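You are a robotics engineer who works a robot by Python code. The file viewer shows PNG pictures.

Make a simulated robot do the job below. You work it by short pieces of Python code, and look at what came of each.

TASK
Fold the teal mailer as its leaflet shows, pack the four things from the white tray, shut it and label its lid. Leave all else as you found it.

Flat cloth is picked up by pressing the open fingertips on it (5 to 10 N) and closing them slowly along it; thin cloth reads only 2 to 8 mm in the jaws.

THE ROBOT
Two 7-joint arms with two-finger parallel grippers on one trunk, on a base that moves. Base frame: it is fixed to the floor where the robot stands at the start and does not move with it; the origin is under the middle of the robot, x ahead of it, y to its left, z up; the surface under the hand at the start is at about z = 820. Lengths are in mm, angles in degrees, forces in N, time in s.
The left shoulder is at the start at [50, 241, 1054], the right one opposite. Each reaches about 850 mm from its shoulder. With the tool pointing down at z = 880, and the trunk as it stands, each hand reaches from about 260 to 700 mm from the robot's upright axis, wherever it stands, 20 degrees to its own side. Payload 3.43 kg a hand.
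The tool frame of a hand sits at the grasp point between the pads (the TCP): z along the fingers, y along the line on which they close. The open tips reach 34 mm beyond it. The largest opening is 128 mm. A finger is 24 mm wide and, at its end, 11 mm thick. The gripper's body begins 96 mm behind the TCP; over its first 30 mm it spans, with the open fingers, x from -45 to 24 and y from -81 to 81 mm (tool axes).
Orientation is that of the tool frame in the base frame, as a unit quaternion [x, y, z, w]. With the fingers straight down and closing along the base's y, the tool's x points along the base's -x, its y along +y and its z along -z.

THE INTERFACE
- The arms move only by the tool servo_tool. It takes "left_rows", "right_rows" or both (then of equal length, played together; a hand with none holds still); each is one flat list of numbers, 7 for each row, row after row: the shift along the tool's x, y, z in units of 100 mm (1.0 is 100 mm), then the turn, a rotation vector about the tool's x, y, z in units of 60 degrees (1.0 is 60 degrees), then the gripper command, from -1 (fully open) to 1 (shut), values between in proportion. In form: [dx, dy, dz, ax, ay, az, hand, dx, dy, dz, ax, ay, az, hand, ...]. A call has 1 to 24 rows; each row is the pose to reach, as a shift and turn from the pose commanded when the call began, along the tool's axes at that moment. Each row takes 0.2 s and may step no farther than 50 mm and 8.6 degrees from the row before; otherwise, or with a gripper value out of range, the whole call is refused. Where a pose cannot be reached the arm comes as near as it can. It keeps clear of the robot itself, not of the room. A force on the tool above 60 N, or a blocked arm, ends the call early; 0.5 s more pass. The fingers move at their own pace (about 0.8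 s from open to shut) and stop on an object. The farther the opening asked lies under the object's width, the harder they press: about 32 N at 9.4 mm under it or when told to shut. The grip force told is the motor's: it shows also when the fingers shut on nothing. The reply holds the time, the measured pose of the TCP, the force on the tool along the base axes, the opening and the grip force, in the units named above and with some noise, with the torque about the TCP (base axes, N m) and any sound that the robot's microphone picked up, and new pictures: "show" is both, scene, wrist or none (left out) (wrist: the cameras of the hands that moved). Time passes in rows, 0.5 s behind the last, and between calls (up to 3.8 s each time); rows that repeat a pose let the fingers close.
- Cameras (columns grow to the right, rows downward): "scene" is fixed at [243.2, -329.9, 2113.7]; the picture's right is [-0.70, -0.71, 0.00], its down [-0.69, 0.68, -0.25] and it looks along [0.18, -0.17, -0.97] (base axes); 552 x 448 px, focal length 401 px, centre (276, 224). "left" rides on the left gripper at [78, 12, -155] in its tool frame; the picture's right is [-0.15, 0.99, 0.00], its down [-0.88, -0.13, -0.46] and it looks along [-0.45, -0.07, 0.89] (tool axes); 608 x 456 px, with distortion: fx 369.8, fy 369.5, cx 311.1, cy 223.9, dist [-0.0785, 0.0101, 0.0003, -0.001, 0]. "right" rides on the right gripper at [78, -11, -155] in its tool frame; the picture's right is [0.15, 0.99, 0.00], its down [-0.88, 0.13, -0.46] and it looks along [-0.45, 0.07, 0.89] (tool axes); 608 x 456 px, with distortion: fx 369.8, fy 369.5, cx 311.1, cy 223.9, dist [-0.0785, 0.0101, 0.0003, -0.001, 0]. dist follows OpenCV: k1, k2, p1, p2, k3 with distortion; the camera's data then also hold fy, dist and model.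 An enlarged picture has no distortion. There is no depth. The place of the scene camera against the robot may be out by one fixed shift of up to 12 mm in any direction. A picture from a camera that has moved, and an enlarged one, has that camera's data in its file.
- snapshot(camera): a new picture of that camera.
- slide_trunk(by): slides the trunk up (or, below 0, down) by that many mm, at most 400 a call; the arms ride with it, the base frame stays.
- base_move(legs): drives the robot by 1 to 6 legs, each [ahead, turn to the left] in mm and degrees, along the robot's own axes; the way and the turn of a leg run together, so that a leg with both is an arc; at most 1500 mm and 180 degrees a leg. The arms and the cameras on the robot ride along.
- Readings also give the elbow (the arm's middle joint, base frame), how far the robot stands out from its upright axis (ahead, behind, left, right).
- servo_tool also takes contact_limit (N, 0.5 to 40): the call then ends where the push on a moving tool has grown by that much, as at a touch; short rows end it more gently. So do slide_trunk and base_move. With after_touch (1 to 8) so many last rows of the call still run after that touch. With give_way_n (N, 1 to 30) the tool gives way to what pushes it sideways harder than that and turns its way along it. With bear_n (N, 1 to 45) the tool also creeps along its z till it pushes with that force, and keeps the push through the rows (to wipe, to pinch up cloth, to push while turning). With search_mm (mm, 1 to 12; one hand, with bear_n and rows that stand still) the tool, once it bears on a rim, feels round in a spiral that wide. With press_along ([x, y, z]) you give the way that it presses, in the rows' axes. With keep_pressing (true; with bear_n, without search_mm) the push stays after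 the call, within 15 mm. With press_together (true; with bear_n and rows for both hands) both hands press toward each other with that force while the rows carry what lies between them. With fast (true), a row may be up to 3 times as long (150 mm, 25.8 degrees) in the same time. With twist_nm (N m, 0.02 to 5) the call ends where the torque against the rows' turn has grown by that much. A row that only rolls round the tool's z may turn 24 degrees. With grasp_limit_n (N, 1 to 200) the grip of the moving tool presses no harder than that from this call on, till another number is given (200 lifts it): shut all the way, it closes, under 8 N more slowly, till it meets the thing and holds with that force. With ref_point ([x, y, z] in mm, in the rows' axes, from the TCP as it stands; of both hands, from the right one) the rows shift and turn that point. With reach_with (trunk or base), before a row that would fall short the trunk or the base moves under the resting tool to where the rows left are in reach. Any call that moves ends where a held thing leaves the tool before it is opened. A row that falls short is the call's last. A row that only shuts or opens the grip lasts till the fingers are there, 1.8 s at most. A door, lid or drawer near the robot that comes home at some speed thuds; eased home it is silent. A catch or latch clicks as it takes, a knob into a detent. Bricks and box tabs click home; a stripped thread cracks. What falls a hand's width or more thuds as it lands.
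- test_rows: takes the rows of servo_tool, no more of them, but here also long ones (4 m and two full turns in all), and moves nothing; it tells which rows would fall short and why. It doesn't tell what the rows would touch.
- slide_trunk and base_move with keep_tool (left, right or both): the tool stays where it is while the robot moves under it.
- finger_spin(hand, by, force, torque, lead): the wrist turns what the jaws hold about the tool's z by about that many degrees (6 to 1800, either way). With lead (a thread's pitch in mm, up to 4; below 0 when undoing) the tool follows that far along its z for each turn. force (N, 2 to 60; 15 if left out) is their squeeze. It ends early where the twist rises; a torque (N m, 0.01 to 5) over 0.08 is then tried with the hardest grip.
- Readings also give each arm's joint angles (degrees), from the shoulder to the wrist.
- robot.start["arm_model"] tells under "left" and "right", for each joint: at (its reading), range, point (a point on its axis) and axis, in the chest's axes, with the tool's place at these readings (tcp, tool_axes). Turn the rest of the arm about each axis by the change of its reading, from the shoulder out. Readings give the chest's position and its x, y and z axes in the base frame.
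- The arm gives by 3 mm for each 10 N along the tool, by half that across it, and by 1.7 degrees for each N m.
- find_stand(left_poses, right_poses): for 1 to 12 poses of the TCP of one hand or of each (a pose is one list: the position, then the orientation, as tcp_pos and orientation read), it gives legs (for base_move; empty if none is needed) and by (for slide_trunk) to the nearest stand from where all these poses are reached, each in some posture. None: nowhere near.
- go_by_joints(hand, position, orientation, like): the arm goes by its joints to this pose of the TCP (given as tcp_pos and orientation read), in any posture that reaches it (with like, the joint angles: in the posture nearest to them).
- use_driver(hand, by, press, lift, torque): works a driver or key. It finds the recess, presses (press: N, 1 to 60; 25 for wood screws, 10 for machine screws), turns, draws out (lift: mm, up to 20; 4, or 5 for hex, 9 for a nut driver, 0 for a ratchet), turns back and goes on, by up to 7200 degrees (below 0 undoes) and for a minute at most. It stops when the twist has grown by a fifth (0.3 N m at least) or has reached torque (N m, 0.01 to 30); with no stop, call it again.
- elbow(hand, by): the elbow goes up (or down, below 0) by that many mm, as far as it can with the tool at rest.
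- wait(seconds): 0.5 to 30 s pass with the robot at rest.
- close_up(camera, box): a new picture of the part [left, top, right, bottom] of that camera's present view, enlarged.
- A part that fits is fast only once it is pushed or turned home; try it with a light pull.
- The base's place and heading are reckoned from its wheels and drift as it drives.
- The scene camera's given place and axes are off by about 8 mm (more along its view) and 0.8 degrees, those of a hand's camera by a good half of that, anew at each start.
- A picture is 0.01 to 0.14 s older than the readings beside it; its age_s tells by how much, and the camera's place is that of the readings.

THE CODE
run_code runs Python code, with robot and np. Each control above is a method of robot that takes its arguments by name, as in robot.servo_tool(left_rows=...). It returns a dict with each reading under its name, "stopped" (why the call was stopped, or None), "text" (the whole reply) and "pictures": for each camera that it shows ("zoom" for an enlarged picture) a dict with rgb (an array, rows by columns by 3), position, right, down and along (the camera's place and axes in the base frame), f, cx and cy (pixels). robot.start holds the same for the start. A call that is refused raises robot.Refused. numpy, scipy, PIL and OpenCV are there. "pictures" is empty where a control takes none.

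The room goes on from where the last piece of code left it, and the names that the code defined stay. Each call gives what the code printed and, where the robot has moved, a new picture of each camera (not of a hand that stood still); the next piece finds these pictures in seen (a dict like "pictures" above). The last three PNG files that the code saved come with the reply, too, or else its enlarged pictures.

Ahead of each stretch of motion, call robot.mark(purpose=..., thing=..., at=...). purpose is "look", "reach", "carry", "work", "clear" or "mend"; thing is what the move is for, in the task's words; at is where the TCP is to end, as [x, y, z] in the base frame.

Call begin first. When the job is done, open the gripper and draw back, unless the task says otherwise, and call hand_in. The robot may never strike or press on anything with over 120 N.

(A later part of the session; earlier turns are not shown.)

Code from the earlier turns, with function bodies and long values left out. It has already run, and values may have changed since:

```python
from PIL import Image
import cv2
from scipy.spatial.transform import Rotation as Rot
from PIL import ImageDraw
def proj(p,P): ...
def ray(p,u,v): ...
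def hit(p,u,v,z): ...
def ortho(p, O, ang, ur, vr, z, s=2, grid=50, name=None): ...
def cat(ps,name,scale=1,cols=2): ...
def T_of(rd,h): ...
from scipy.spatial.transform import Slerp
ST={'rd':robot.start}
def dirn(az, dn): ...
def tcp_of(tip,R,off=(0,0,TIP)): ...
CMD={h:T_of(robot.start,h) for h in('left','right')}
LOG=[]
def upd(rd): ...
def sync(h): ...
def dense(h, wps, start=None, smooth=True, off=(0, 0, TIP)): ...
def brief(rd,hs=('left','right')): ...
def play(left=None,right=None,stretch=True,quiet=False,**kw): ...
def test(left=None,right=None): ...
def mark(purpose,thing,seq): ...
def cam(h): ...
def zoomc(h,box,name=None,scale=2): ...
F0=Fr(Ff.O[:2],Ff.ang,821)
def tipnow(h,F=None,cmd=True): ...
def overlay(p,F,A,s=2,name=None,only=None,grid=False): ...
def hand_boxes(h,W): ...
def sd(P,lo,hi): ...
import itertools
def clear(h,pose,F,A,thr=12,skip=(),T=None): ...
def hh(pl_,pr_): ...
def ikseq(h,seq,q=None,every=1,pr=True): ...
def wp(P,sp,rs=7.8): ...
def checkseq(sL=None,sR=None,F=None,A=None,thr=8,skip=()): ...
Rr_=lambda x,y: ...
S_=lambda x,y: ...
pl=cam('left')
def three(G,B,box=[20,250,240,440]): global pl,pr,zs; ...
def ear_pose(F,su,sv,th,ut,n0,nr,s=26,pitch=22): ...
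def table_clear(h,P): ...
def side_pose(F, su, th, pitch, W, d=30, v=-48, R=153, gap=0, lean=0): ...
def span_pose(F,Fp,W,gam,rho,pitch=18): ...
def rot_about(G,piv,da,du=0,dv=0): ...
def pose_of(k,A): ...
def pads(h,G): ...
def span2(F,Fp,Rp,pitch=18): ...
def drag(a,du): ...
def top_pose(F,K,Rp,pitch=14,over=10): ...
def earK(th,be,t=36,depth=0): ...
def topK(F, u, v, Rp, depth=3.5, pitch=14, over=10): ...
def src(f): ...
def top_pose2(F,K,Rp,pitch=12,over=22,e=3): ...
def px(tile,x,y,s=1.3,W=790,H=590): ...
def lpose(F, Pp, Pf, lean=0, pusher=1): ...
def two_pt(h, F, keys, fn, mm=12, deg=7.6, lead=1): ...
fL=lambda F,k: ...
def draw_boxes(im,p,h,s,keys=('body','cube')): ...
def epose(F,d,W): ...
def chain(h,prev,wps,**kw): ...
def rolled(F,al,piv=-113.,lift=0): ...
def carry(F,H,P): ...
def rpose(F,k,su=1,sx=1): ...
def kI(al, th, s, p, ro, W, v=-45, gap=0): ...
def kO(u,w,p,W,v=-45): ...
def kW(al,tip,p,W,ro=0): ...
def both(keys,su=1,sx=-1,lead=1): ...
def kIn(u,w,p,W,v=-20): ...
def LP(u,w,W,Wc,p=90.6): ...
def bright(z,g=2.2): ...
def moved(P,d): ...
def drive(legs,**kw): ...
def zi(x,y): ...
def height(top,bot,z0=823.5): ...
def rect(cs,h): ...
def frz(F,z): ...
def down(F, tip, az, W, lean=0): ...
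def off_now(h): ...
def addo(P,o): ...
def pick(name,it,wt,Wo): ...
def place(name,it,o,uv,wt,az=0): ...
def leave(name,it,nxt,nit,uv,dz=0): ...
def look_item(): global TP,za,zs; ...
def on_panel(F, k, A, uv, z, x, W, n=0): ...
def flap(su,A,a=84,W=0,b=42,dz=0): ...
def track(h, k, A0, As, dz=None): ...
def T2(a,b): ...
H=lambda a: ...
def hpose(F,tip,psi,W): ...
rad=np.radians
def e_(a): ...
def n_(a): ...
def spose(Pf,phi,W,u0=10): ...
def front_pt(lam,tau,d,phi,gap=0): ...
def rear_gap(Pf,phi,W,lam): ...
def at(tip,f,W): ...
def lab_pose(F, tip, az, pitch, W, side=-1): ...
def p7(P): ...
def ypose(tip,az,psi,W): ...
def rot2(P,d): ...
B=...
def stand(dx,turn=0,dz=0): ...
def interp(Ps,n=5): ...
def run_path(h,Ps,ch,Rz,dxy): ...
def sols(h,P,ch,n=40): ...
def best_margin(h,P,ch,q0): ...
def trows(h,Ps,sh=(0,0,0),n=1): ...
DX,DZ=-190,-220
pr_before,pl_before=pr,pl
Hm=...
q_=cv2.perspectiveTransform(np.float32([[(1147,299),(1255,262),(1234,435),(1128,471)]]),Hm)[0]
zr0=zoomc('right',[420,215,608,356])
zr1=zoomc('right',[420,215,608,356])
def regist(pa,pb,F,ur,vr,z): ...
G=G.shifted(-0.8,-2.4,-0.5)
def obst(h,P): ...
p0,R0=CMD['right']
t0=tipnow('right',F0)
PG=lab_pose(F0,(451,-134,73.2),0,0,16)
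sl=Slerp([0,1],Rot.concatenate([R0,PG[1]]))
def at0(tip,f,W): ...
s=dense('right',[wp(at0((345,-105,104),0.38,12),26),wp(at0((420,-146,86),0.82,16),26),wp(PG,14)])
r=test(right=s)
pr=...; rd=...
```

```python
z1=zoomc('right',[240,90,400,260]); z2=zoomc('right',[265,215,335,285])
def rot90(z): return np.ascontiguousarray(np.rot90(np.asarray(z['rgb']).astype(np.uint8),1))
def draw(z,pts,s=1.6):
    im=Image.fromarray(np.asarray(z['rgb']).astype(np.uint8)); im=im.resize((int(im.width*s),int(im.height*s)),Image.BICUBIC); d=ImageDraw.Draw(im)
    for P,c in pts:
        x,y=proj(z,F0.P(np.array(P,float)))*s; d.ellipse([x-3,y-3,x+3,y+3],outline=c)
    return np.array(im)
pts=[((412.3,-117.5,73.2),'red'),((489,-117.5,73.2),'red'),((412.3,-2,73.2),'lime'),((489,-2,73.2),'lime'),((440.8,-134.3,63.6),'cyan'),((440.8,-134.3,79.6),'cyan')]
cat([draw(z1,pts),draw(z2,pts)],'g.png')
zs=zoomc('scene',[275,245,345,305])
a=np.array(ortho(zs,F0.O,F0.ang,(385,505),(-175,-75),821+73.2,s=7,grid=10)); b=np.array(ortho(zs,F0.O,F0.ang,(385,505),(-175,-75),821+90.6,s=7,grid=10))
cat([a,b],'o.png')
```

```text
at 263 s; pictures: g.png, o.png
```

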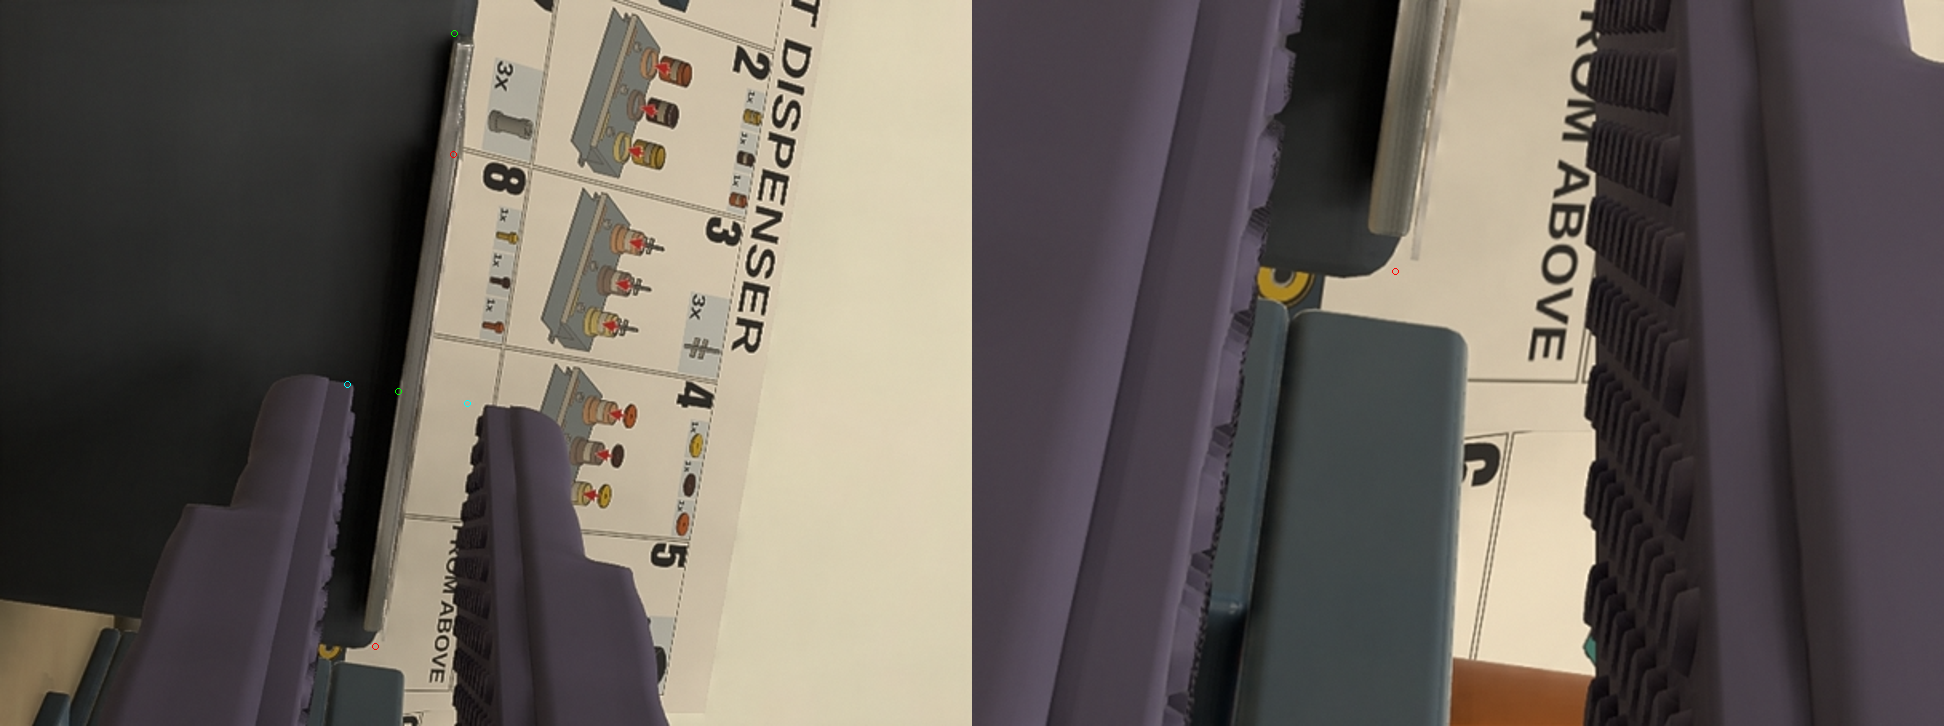

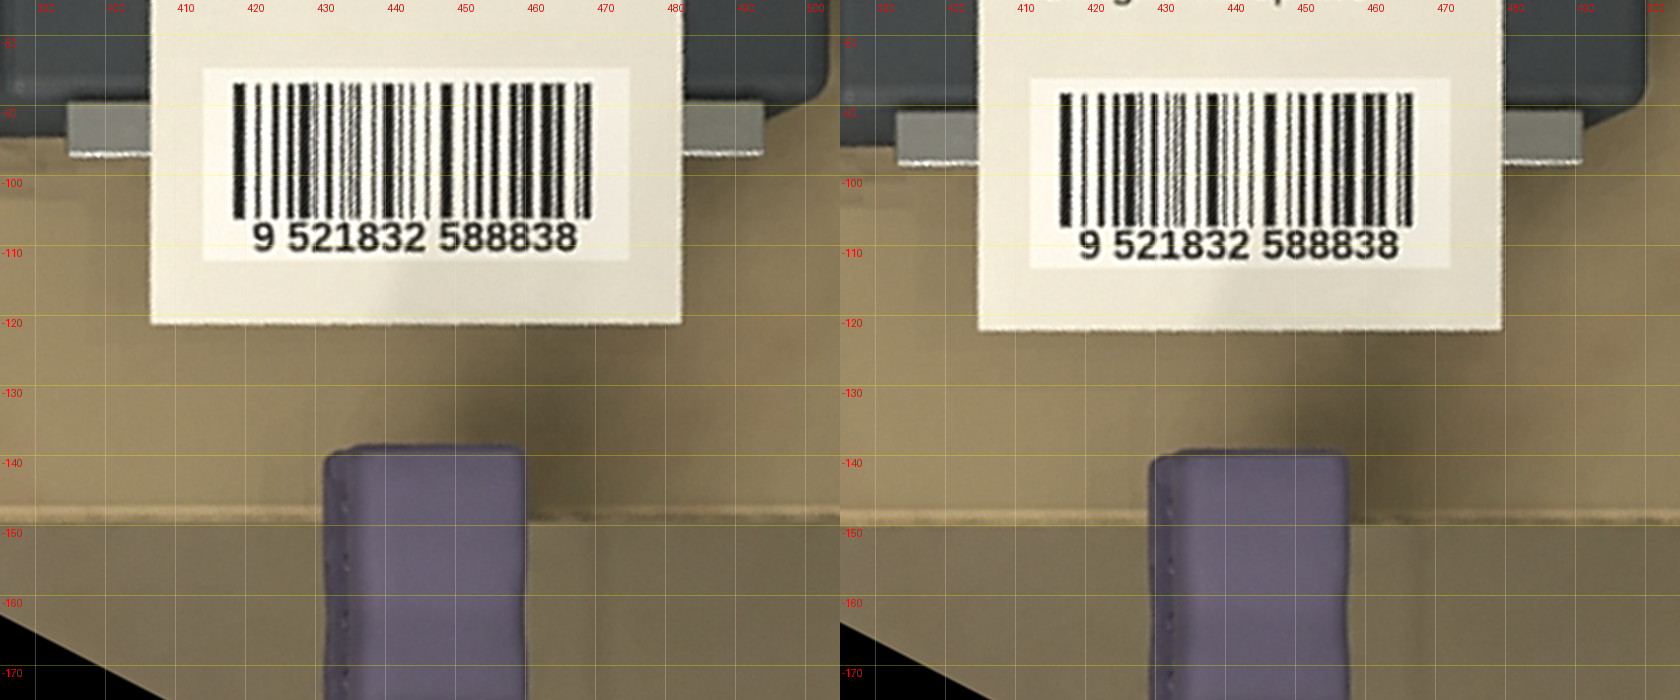

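```python
oR_=np.array([0.8,1.4,1.4])
PGr=addo(lab_pose(F0,(451.7,-96,73.1),0,0,16),oR_)
s=dense('right',[wp(addo(lab_pose(F0,(451.7,-106,73.1),0,0,16),oR_),14),wp(PGr,6)])
r=test(right=s)
if 'every row' in r['text']:
    mark('reach','label',s)
    rd=play(right=s)
    print(tipnow('right',F0,False).round(1),off_now('right').round(1),pads('right',F0))
    z1=zoomc('right',[240,110,400,230]); zs=zoomc('scene',[275,245,345,305])
    a=np.array(ortho(zs,F0.O,F0.ang,(385,505),(-150,-60),821+90.6,s=5,grid=10))
    cat([np.asarray(z1['rgb']).astype(np.uint8),a],'g.png')
```

```text
every row is in reach
t=264.1 stopped=None
  left tip [-58.7  12.1 136.9] cmd-meas [0.1 0.7 0.8] dR 0.0 F [-0.5  0.9 -0.5] T [-0.01  0.01 -0.01] w 1.8 gf 0.2 q [ 118.   30. -104.   62.  -60.   47.  -10.]
  right tip [ 249.  -174.9   73.8] cmd-meas [-0.   1.1  0.7] dR 0.2 F [ 0.5  0.3 -0.3] T [-0.02  0.    0.02] w 16.0 gf 0.1 q [ 145.    4. -147.  134. -139.   92.   63.]
   ["right joints allow a turn about the tool's z of: [140.0, -230.0]"]
[450.6 -96.7  73.8] [1.1 0.  0.7] (array([450.6, -96.7,  65.8]), array([450.6, -96.7,  81.8]))
at 264 s; pictures: scene, right, g.png
```

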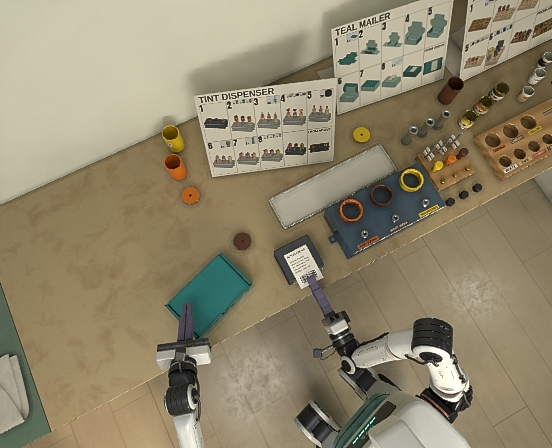

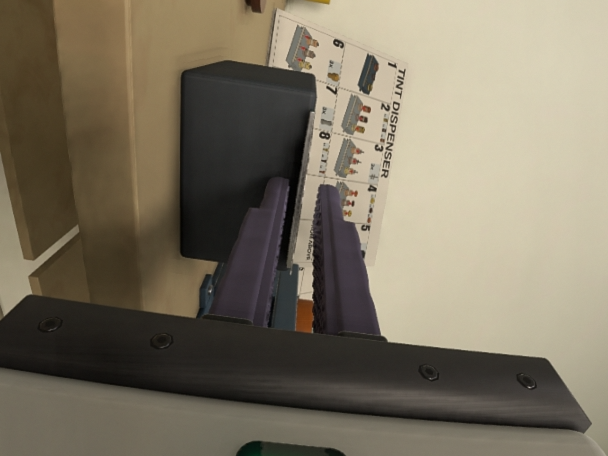

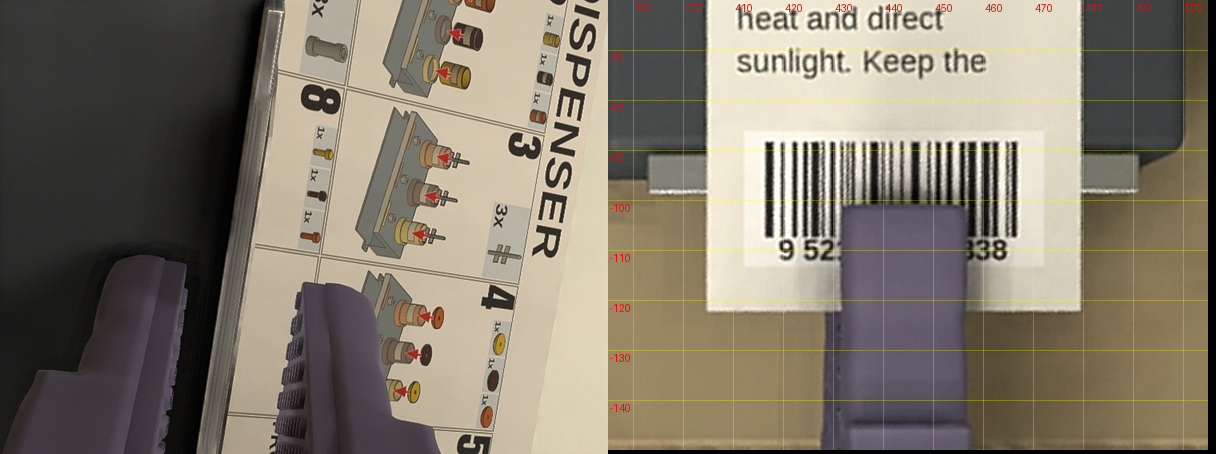

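```python
pR,RR=CMD['right']
sg=[(pR,RR,0)]*2
mark('reach','label',sg)
rd=play(right=sg)
print(rd['right_gripper_width'],rd['right_finger_force'])
GRIP_TIP=tipnow('right',F0,False); GRIP_POSE=T_of(rd,'right'); print(GRIP_TIP)
if rd['right_finger_force']>15:
    s=dense('right',[wp(addo(lab_pose(F0,(451.7,-101,83),0,0,0),oR_),4),wp(addo(lab_pose(F0,(450,-112,100),0,0,0),oR_),5)])
    r=test(right=s)
    if 'every row' in r['text']:
        mark('carry','label',s)
        rd=play(right=s,contact_limit=8)
        print(rd['text'][:600])
z1=zoomc('right',[200,40,440,220]); zs=zoomc('scene',[260,220,360,305])
cat([np.asarray(z1['rgb']).astype(np.uint8),np.asarray(zs['rgb']).astype(np.uint8)],'g.png')
```

```text
t=265.0 stopped=None
  left tip [-58.6  12.  136.8] cmd-meas [0.  0.8 0.9] dR 0.0 F [ 0.1 -1.2  0.5] T [0.02 0.03 0.01] w 1.8 gf 0.1 q [ 118.   30. -104.   62.  -60.   47.  -10.]
  right tip [ 248.9 -174.8   74.3] cmd-meas [-0.   1.   0.3] dR 0.2 F [ 0.4 -0.7  1.8] T [ 0.06 -0.05  0.21] w 0.0 gf 30.7 q [ 145.    4. -147.  134. -140.   92.   64.]
   ["right joints allow a turn about the tool's z of: [140.0, -230.0]"]
0.0 30.7
[450.47524416 -96.60205039  74.30608302]
every row is in reach
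t=266.9 stopped=None
  left tip [-58.6  12.1 136.7] cmd-meas [0.  0.7 1. ] dR 0.0 F [ 0.7  0.7 -0.6] T [-0.01  0.01 -0.03] w 1.8 gf 0.0 q [ 118.   30. -104.   62.  -60.   47.  -10.]
  right tip [ 243.3 -188.3  101.4] cmd-meas [-1.1 -0.1  0.1] dR 0.2 F [0.5 0.3 0.5] T [-0.01  0.   -0.03] w 0.0 gf 31.4 q [ 148.    8. -141.  137. -137.   94.   58.]
   ["right joints allow a turn about the tool's z of: [150.0, -230.0]"]
clock: 266.9
left_tcp_pos: [443.7, -188.1, 977.0]
left_orientation: [0.837, -0.288, 0.44, 0.15]
left_contact_force: [0.7, -0.7, -0.6]
left_torque: [0.01, 0.01, -0.03]
left_gripper_width: 1.8
left_finger_force: 0.0
left_joint angles: [118.3, 30.2, -104.4, 61.5, -60.5, 47.1, -9.9]
left_elbow: [31.3, 63.5, 1041.4]
right_tcp_pos: [233.0, -496.7, 922.3]
right_orientation: [0.571, 0.416, 0.417, 0.572]
right_contact_force: [0.3, -0.5, 0.5]
right_torque: [0.0, 0.01, -0.03]
right_gripper_width: 0.0
right_finger_force: 31.4
right_joint angles: [148.0, 8.3, -141.3, 136.8, -136.7, 93.7, 57.5]
right_elbow:
at 267 s; pictures: scene, right, g.png
```

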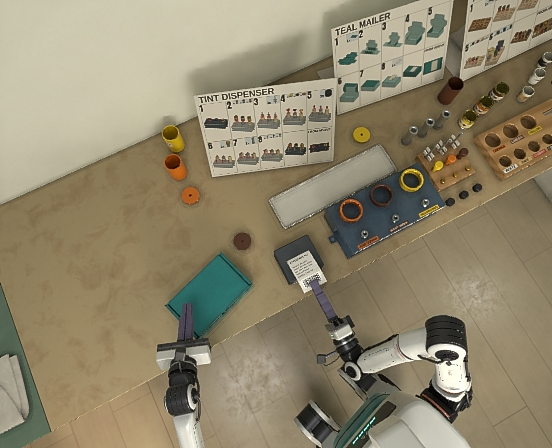

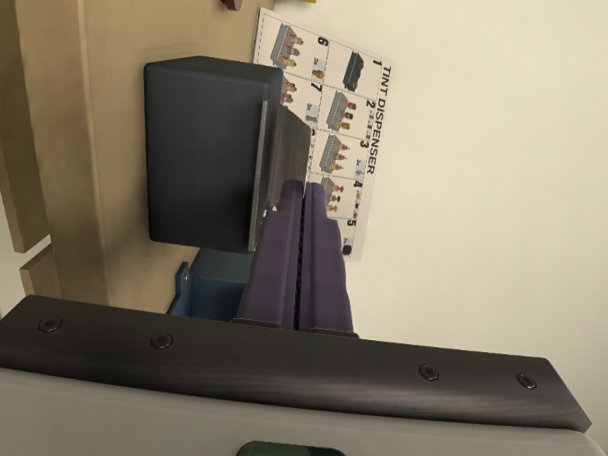

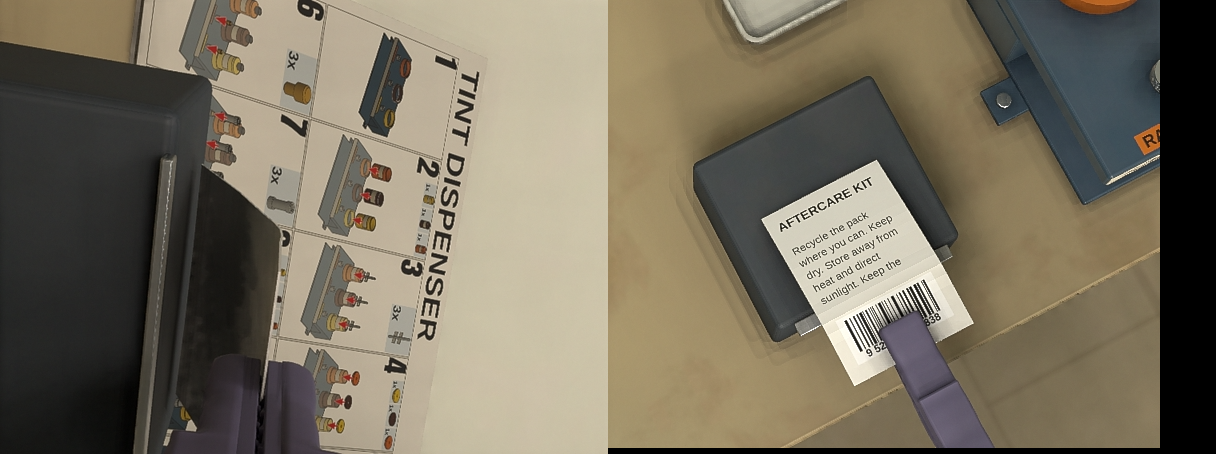

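```python
def label_edge(z,pxs,side=-1,h='right'):
    # points of the label's left (side=-1) or right edge, from the wrist picture, in the tool frame: (ahead of the tip, above the grip plane)
    p,R=T_of(ST['rd'],h); out=[]
    for a,b in pxs:
        o=R.inv().apply(z['position']-p); d=R.inv().apply(ray(z,a,b)); x0=(38.3-1.2) if side<0 else (-38.3-1.2)
        P=o+d*(x0-o[0])/d[0]; out.append((round(P[2]-34,1),round(P[1],1)))
    return out
print(label_edge(z1,[(201,165),(240,197),(272,226),(279,238),(279,270)]))
P1=addo(lab_pose(F0,(415,-112,145),-5,0,0),oR_)
s=dense('right',[wp(addo(lab_pose(F0,(444,-114,122),-1,0,0),oR_),14),wp(P1,16)])
r=test(right=s); ikseq('right',s)
if 'every row' in r['text']:
    mark('carry','label',s)
    rd=play(right=s)
z1=zoomc('right',[130,30,410,240]); zs=zoomc('scene',[245,220,345,305])
cat([np.asarray(z1['rgb']).astype(np.uint8),np.asarray(zs['rgb']).astype(np.uint8)],'g.png')
```

```text
[(np.float64(93.4), np.float64(-25.5)), (np.float64(53.8), np.float64(-11.5)), (np.float64(25.0), np.float64(-2.3)), (np.float64(13.8), np.float64(-0.5)), (np.float64(-14.1), np.float64(-0.2))]
every row is in reach
right n 4 worst err 0.0 min margin 7 end [ 154.   11. -137.  134. -136.   85.   49.] elbow [ -71. -603. 1184.] wrist [  13. -412.  967.]
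t=268.2 stopped=None
  left tip [-58.7  12.1 136.6] cmd-meas [0.1 0.7 1.1] dR 0.0 F [-0.4  0.   0.4] T [ 0.02  0.   -0.02] w 1.8 gf 0.0 q [ 118.   30. -104.   62.  -61.   47.  -10.]
  right tip [ 209.4 -178.3  145.2] cmd-meas [-0.4  0.7  1.2] dR 0.4 F [ 0.3  0.4 -0.1] T [-0.03 -0.03  0.01] w 0.0 gf 30.8 q [ 149.   16. -133.  134. -139.   91.   44.]
   ["right joints allow a turn about the tool's z of: [160.0, -230.0]"]
at 268 s; pictures: scene, right, g.png
```

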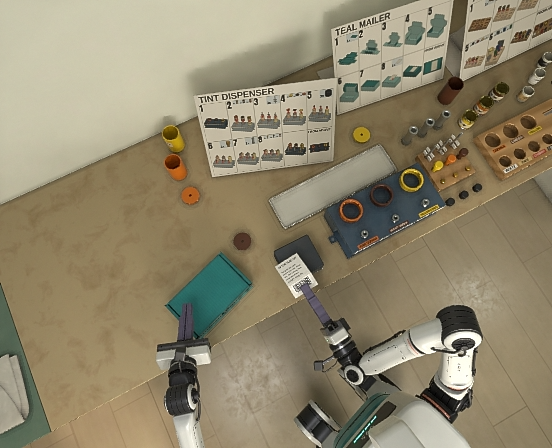

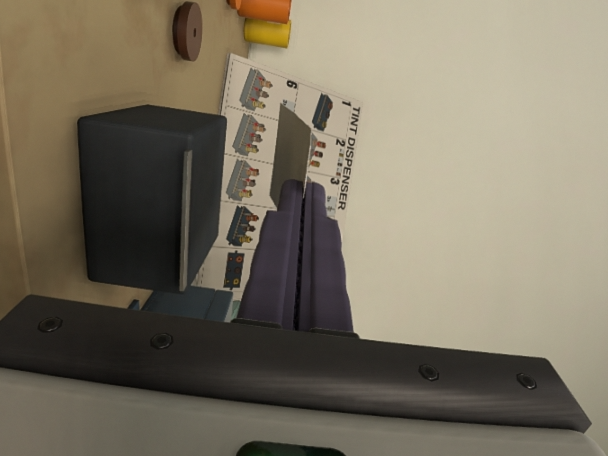

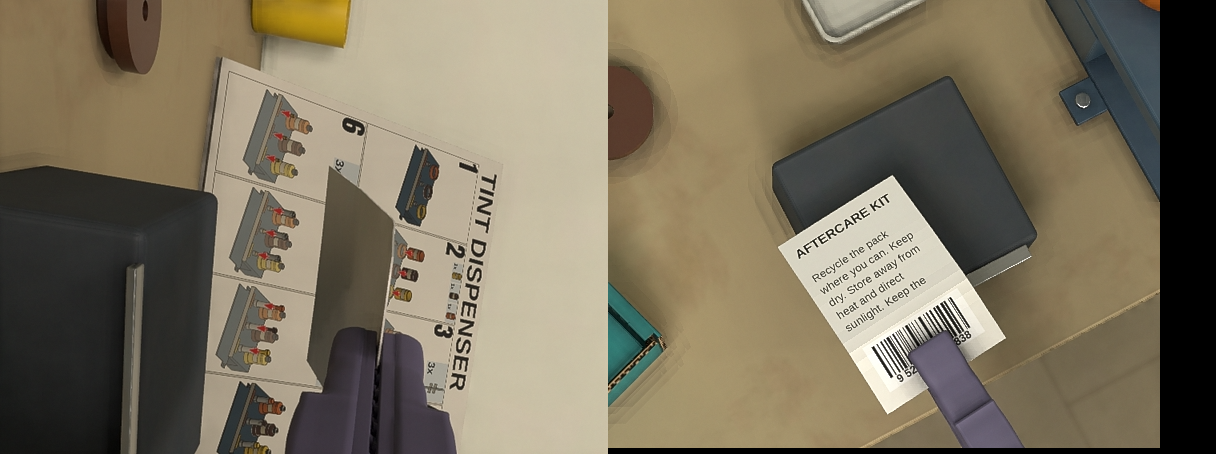

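```python
z2=zoomc('right',[255,90,345,215]); 
Image.fromarray(np.asarray(z2['rgb']).astype(np.uint8)).resize((1216,908),Image.BICUBIC).save('z2.png')
print(label_edge(z1,[(329,166),(360,191),(385,212),(393,221),(391,260)]))
print(label_edge(z1,[(307,355),(322,386)],side=1))
zs=zoomc('scene',[260,240,330,305])
tipF=tipnow('right',F0,False); print(tipF)
p,R=T_of(ST['rd'],'right'); zd=F0.iD(R.apply([0,0,1])); print(np.degrees(np.arctan2(zd[0],zd[1])),zd)
a=np.array(ortho(zs,F0.O,F0.ang,(345,465),(-150,-10),821+tipF[2],s=5,grid=10)); b=np.array(ortho(zs,F0.O,F0.ang,(345,465),(-150,-10),821+tipF[2]-26,s=5,grid=10))
cat([a,b],'o.png')
```

```text
[(np.float64(99.5), np.float64(-24.8)), (np.float64(61.3), np.float64(-11.4)), (np.float64(35.2), np.float64(-2.7)), (np.float64(24.9), np.float64(-0.2)), (np.float64(-17.2), np.float64(-0.3))]
[(np.float64(100.8), np.float64(-24.9)), (np.float64(72.6), np.float64(-16.1))]
[ 413.96335352 -112.19413357  145.22287999]
-5.069180658939468 [-8.83584946e-02  9.96088512e-01  6.72940771e-04]
at 268 s; pictures: z2.png, o.png
```

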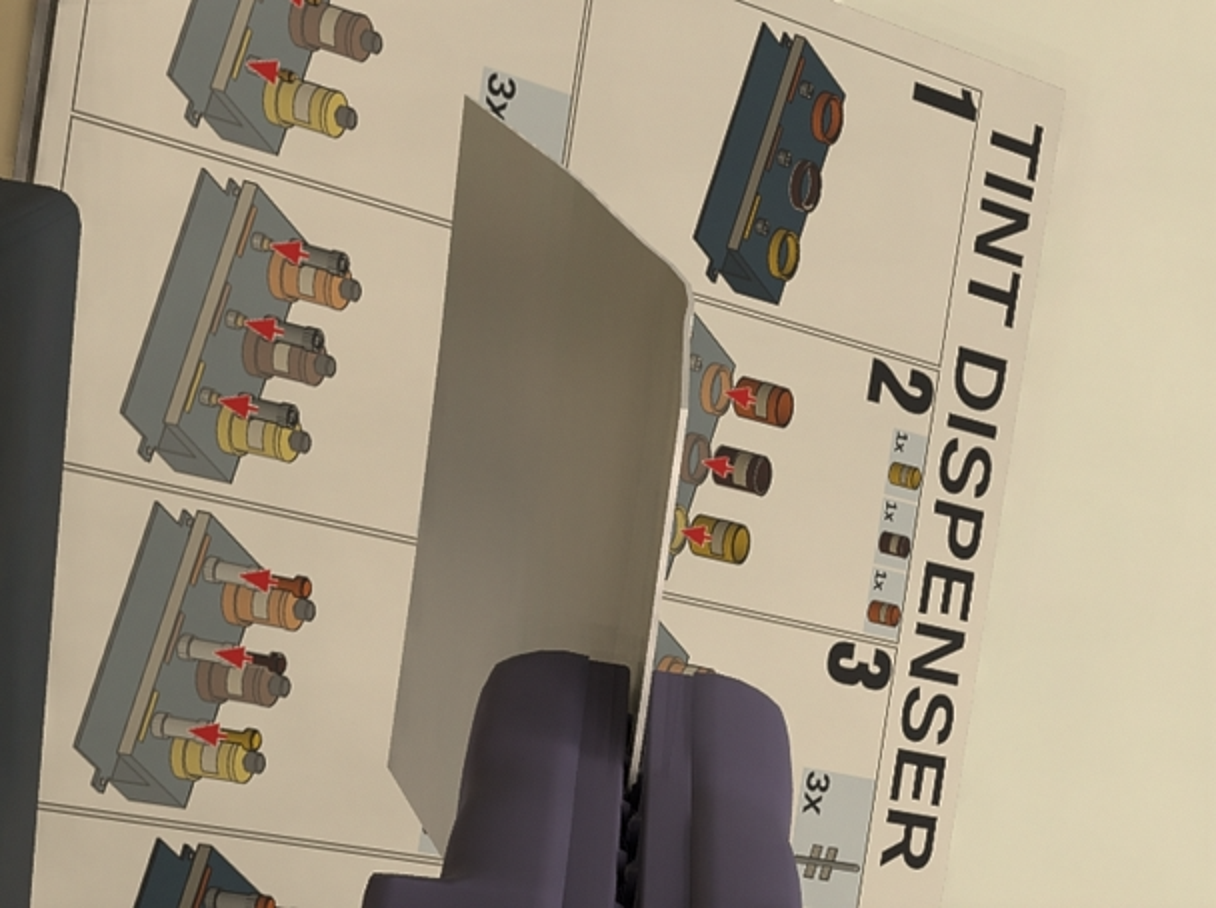

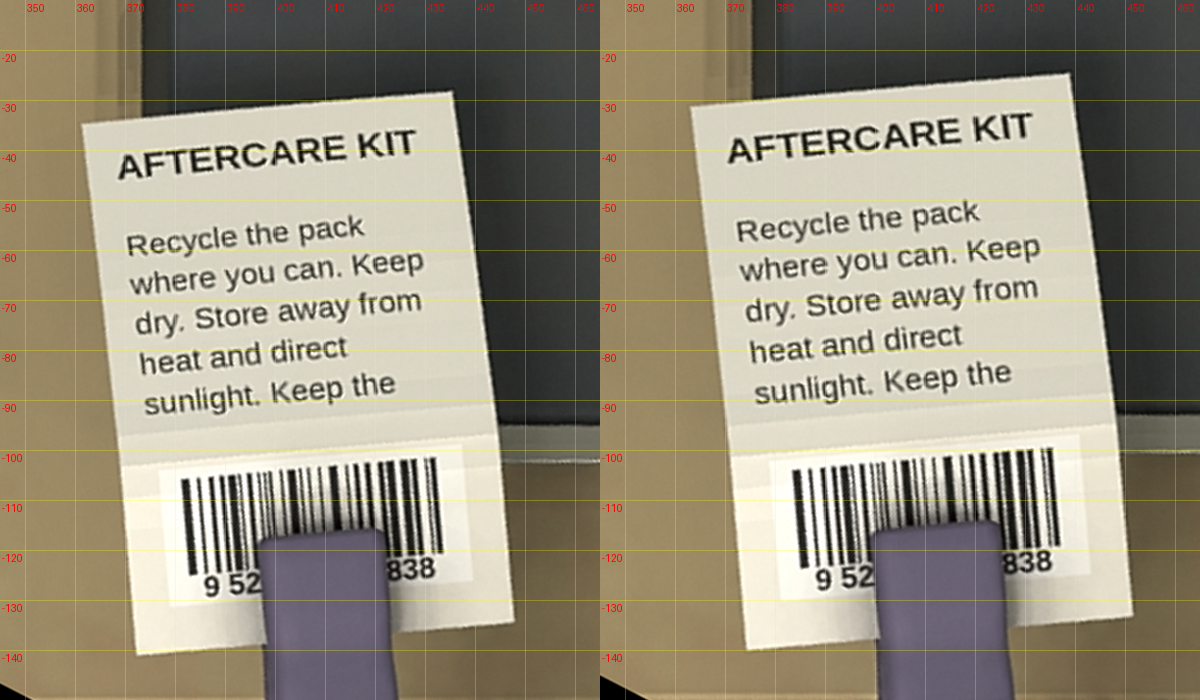

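```python
tg=tipnow('right',G); print(tg)
PH=addo(lab_pose(G,(19.6,-35.5,112),0,2,0),oR_*0.6)
p0,R0=CMD['right']; sl=Slerp([0,1],Rot.concatenate([R0,PH[1]]))
s=dense('right',[wp(at((120,-95,142),0.5,0),28),wp(at((38,-42,124),0.94,0),26),wp(PH,12)])
checkseq(sR=s,F=G,A=B,thr=10); r=test(right=s)
if 'every row' in r['text']:
    mark('carry','label',s)
    rd=play(right=s)
    print(tipnow('right',G,False).round(1),off_now('right').round(1))
    zs=zoomc('scene',[160,245,270,345])
    ims=[np.array(ortho(zs,G.O,G.ang,(-130,130),(-100,100),821+z,s=3.4,grid=20)) for z in(76,88,112)]
    pr=cam('right');pl=cam('left')
    cat(ims,'o.png'); cat([overlay(pr,G,B,1.3,only=['lid','oL','oR','front']),overlay(pl,G,B,1.3,only=['lid','oL','oR','front'])],'f.png')
```

```text
[ 208.9983442  -177.68189941  146.4       ]
right n 11 worst err 0.0 min margin 15 end [ 129.   -5. -130.   90. -145.   69.   35.] elbow [  31. -513. 1096.] wrist [ 149. -283.  943.]
hands apart (69, 'tip+', 'tip+', 10)
every row is in reach
t=270.7 stopped=None
  left tip [-58.5  12.1 136.9] cmd-meas [-0.1  0.7  0.8] dR 0.0 F [ 0.3  0.6 -0.7] T [ 0.01 -0.03  0.  ] w 1.8 gf 0.0 q [ 118.   30. -104.   62.  -60.   47.  -10.]
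  right tip [ 18.6 -35.3 112.9] cmd-meas [0.3 0.3 0. ] dR 0.4 F [ 0.2 -0.1  0.1] T [0.   0.01 0.01] w 0.0 gf 31.2 q [ 128.   -5. -129.   90. -145.   69.   35.]
   ["right joints allow a turn about the tool's z of: [160.0, -40.0]"]
[ 18.6 -35.3 112.9] [ 0.3 -0.3  0. ]
at 271 s; pictures: scene, right, o.png, f.png
```

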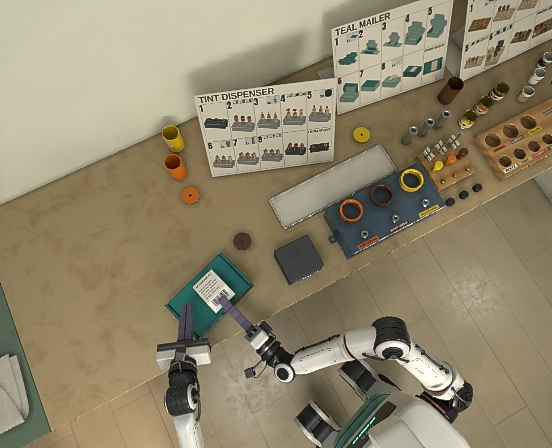

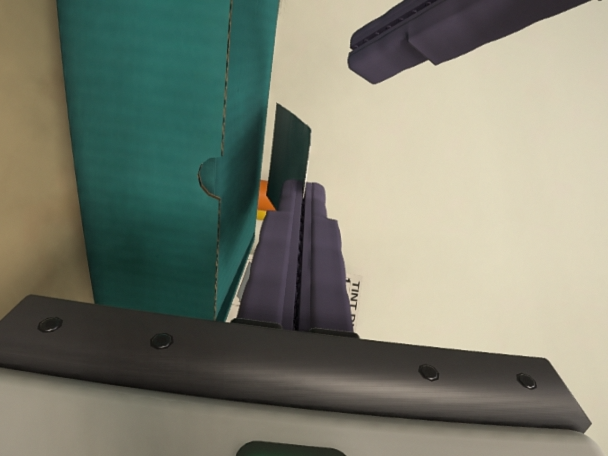

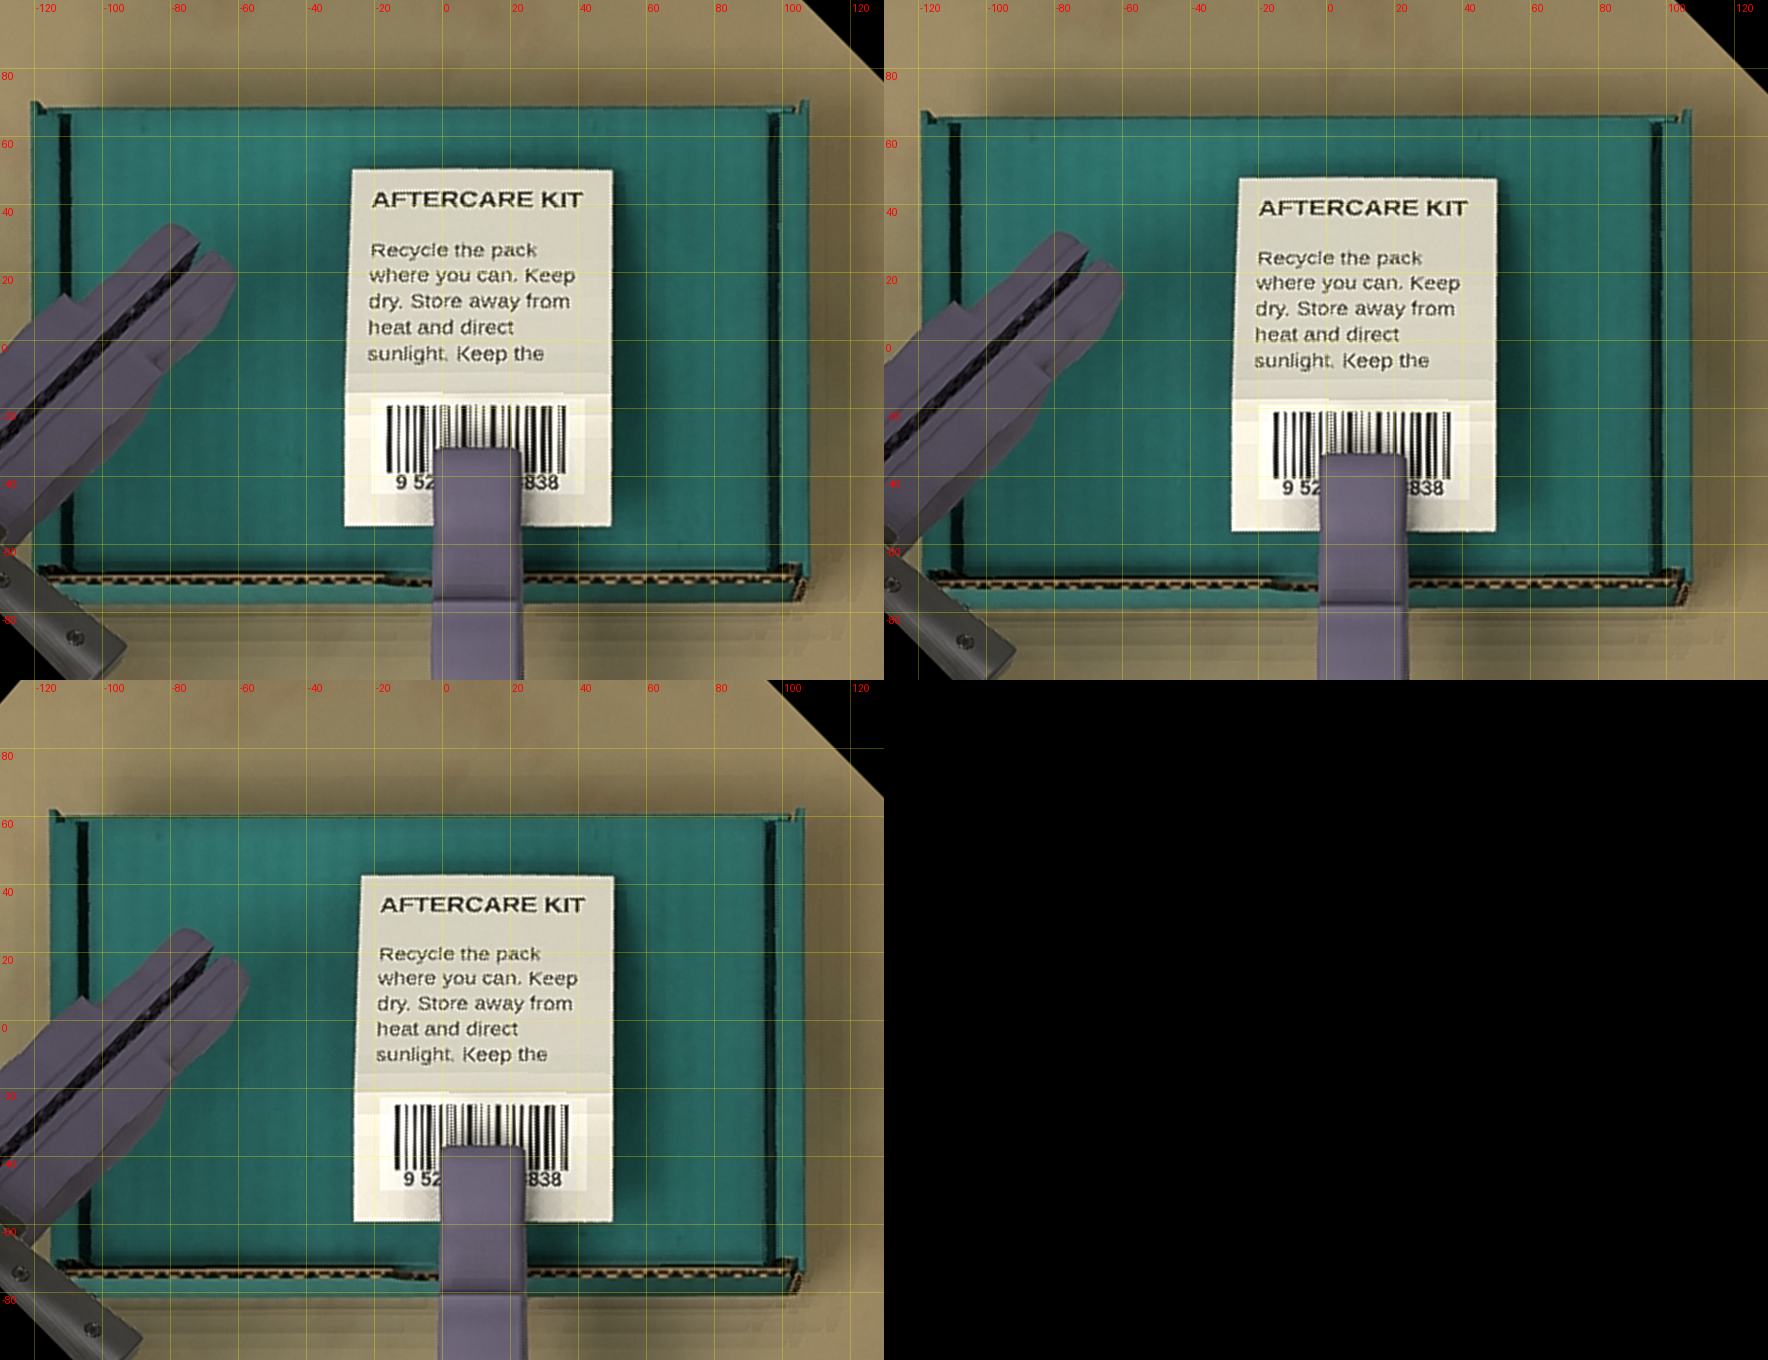

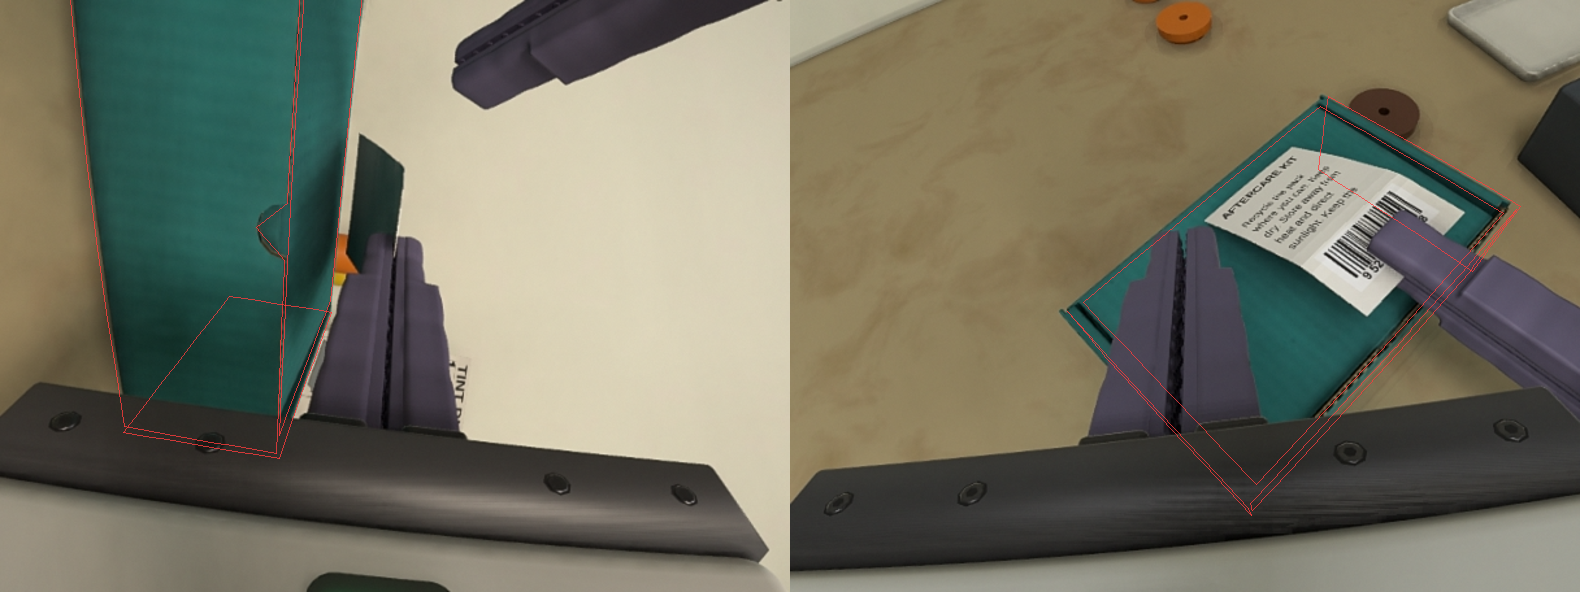

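```python
oR_=np.array([0.3,-0.3,0.])
AZL,LNL=40,-53
def lpress(u,v,w,W=3,az=None,ln=None):
    az=AZL if az is None else az; ln=LNL if ln is None else ln
    l=rad(-ln); c=np.array([u,v,w])+dirn(az,0)*12*np.cos(l)+np.array([0,0,12*np.sin(l)])
    return down(G,c,az,W,ln)
PLay=addo(lab_pose(G,(19.4,-33.7,88.7),0,5,0),oR_)
sR_=dense('right',[wp(addo(lab_pose(G,(19.4,-30,105),0,2,0),oR_),5),wp(addo(lab_pose(G,(19.4,-32,97),0,3,0),oR_),4),wp(PLay,3.5)])
sL_=dense('left',[wp(lpress(-18,28,108),12),wp(lpress(12,38,88),10)])
print(len(sR_),len(sL_),hh(lpress(12,38,75),(PLay[0],PLay[1],10)),clear('right',(PLay[0],PLay[1],8),G,B,6))
checkseq(sL=sL_,sR=sR_,F=G,A=B,thr=1); r=test(left=sL_,right=sR_)
if 'every row' in r['text']:
    mark('carry','label',sR_)
    rd=play(left=sL_,right=sR_)
    print(tipnow('right',G,False).round(1),off_now('right').round(1),tipnow('left',G,False).round(1),off_now('left').round(1))
    zs=zoomc('scene',[160,245,270,345])
    z1=zoomc('right',[230,60,380,215])
    cat([np.array(ortho(zs,G.O,G.ang,(-130,130),(-100,100),821+76,s=3.4,grid=20)),np.ascontiguousarray(np.rot90(np.asarray(z1['rgb']).astype(np.uint8),1))],'o.png')
```

```text
7 9 (25, 'fin+', 'tip+') [(-2.0, 'tip-', 'lid'), (0.5, 'tip-', 'tuck'), (1.1, 'tip-', 'front')]
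left n 9 worst err 0.0 min margin 38 end [ 112.   15. -103.   46.  -59.   48.  -14.] elbow [  67.  -12. 1024.] wrist [ 332. -142. 1081.]
right n 9 worst err 0.0 min margin 17 end [ 126.   -5. -130.   90. -143.   68.   34.] elbow [  37. -515. 1087.] wrist [ 151. -284.  933.]
hands apart (35, 'fin+', 'tip+', 8)
every row is in reach
t=273.0 stopped=None
  left tip [16.7 42.4 95.8] cmd-meas [-0.2  1.   1.6] dR 0.4 F [-0.1  0.  -0.5] T [-0.01 -0.01  0.  ] w 1.8 gf 0.1 q [ 112.   16. -103.   46.  -60.   48.  -13.]
  right tip [ 20.5 -32.   88. ] cmd-meas [-0.7 -1.4  0.8] dR 0.2 F [0.1 0.3 0.4] T [ 0.01  0.   -0.02] w 0.0 gf 30.9 q [ 127.   -5. -130.   90. -144.   68.   35.]
   ["left joints allow a turn about the tool's z of: [160.0, -200.0]", "right joints allow a turn about the tool's z of: [160.0, -40.0]"]
[ 20.5 -32.   88. ] [-1.4  0.7  0.8] [16.7 42.4 95.8] [1.  0.2 1.6]
at 273 s; pictures: scene, right, left, o.png
```

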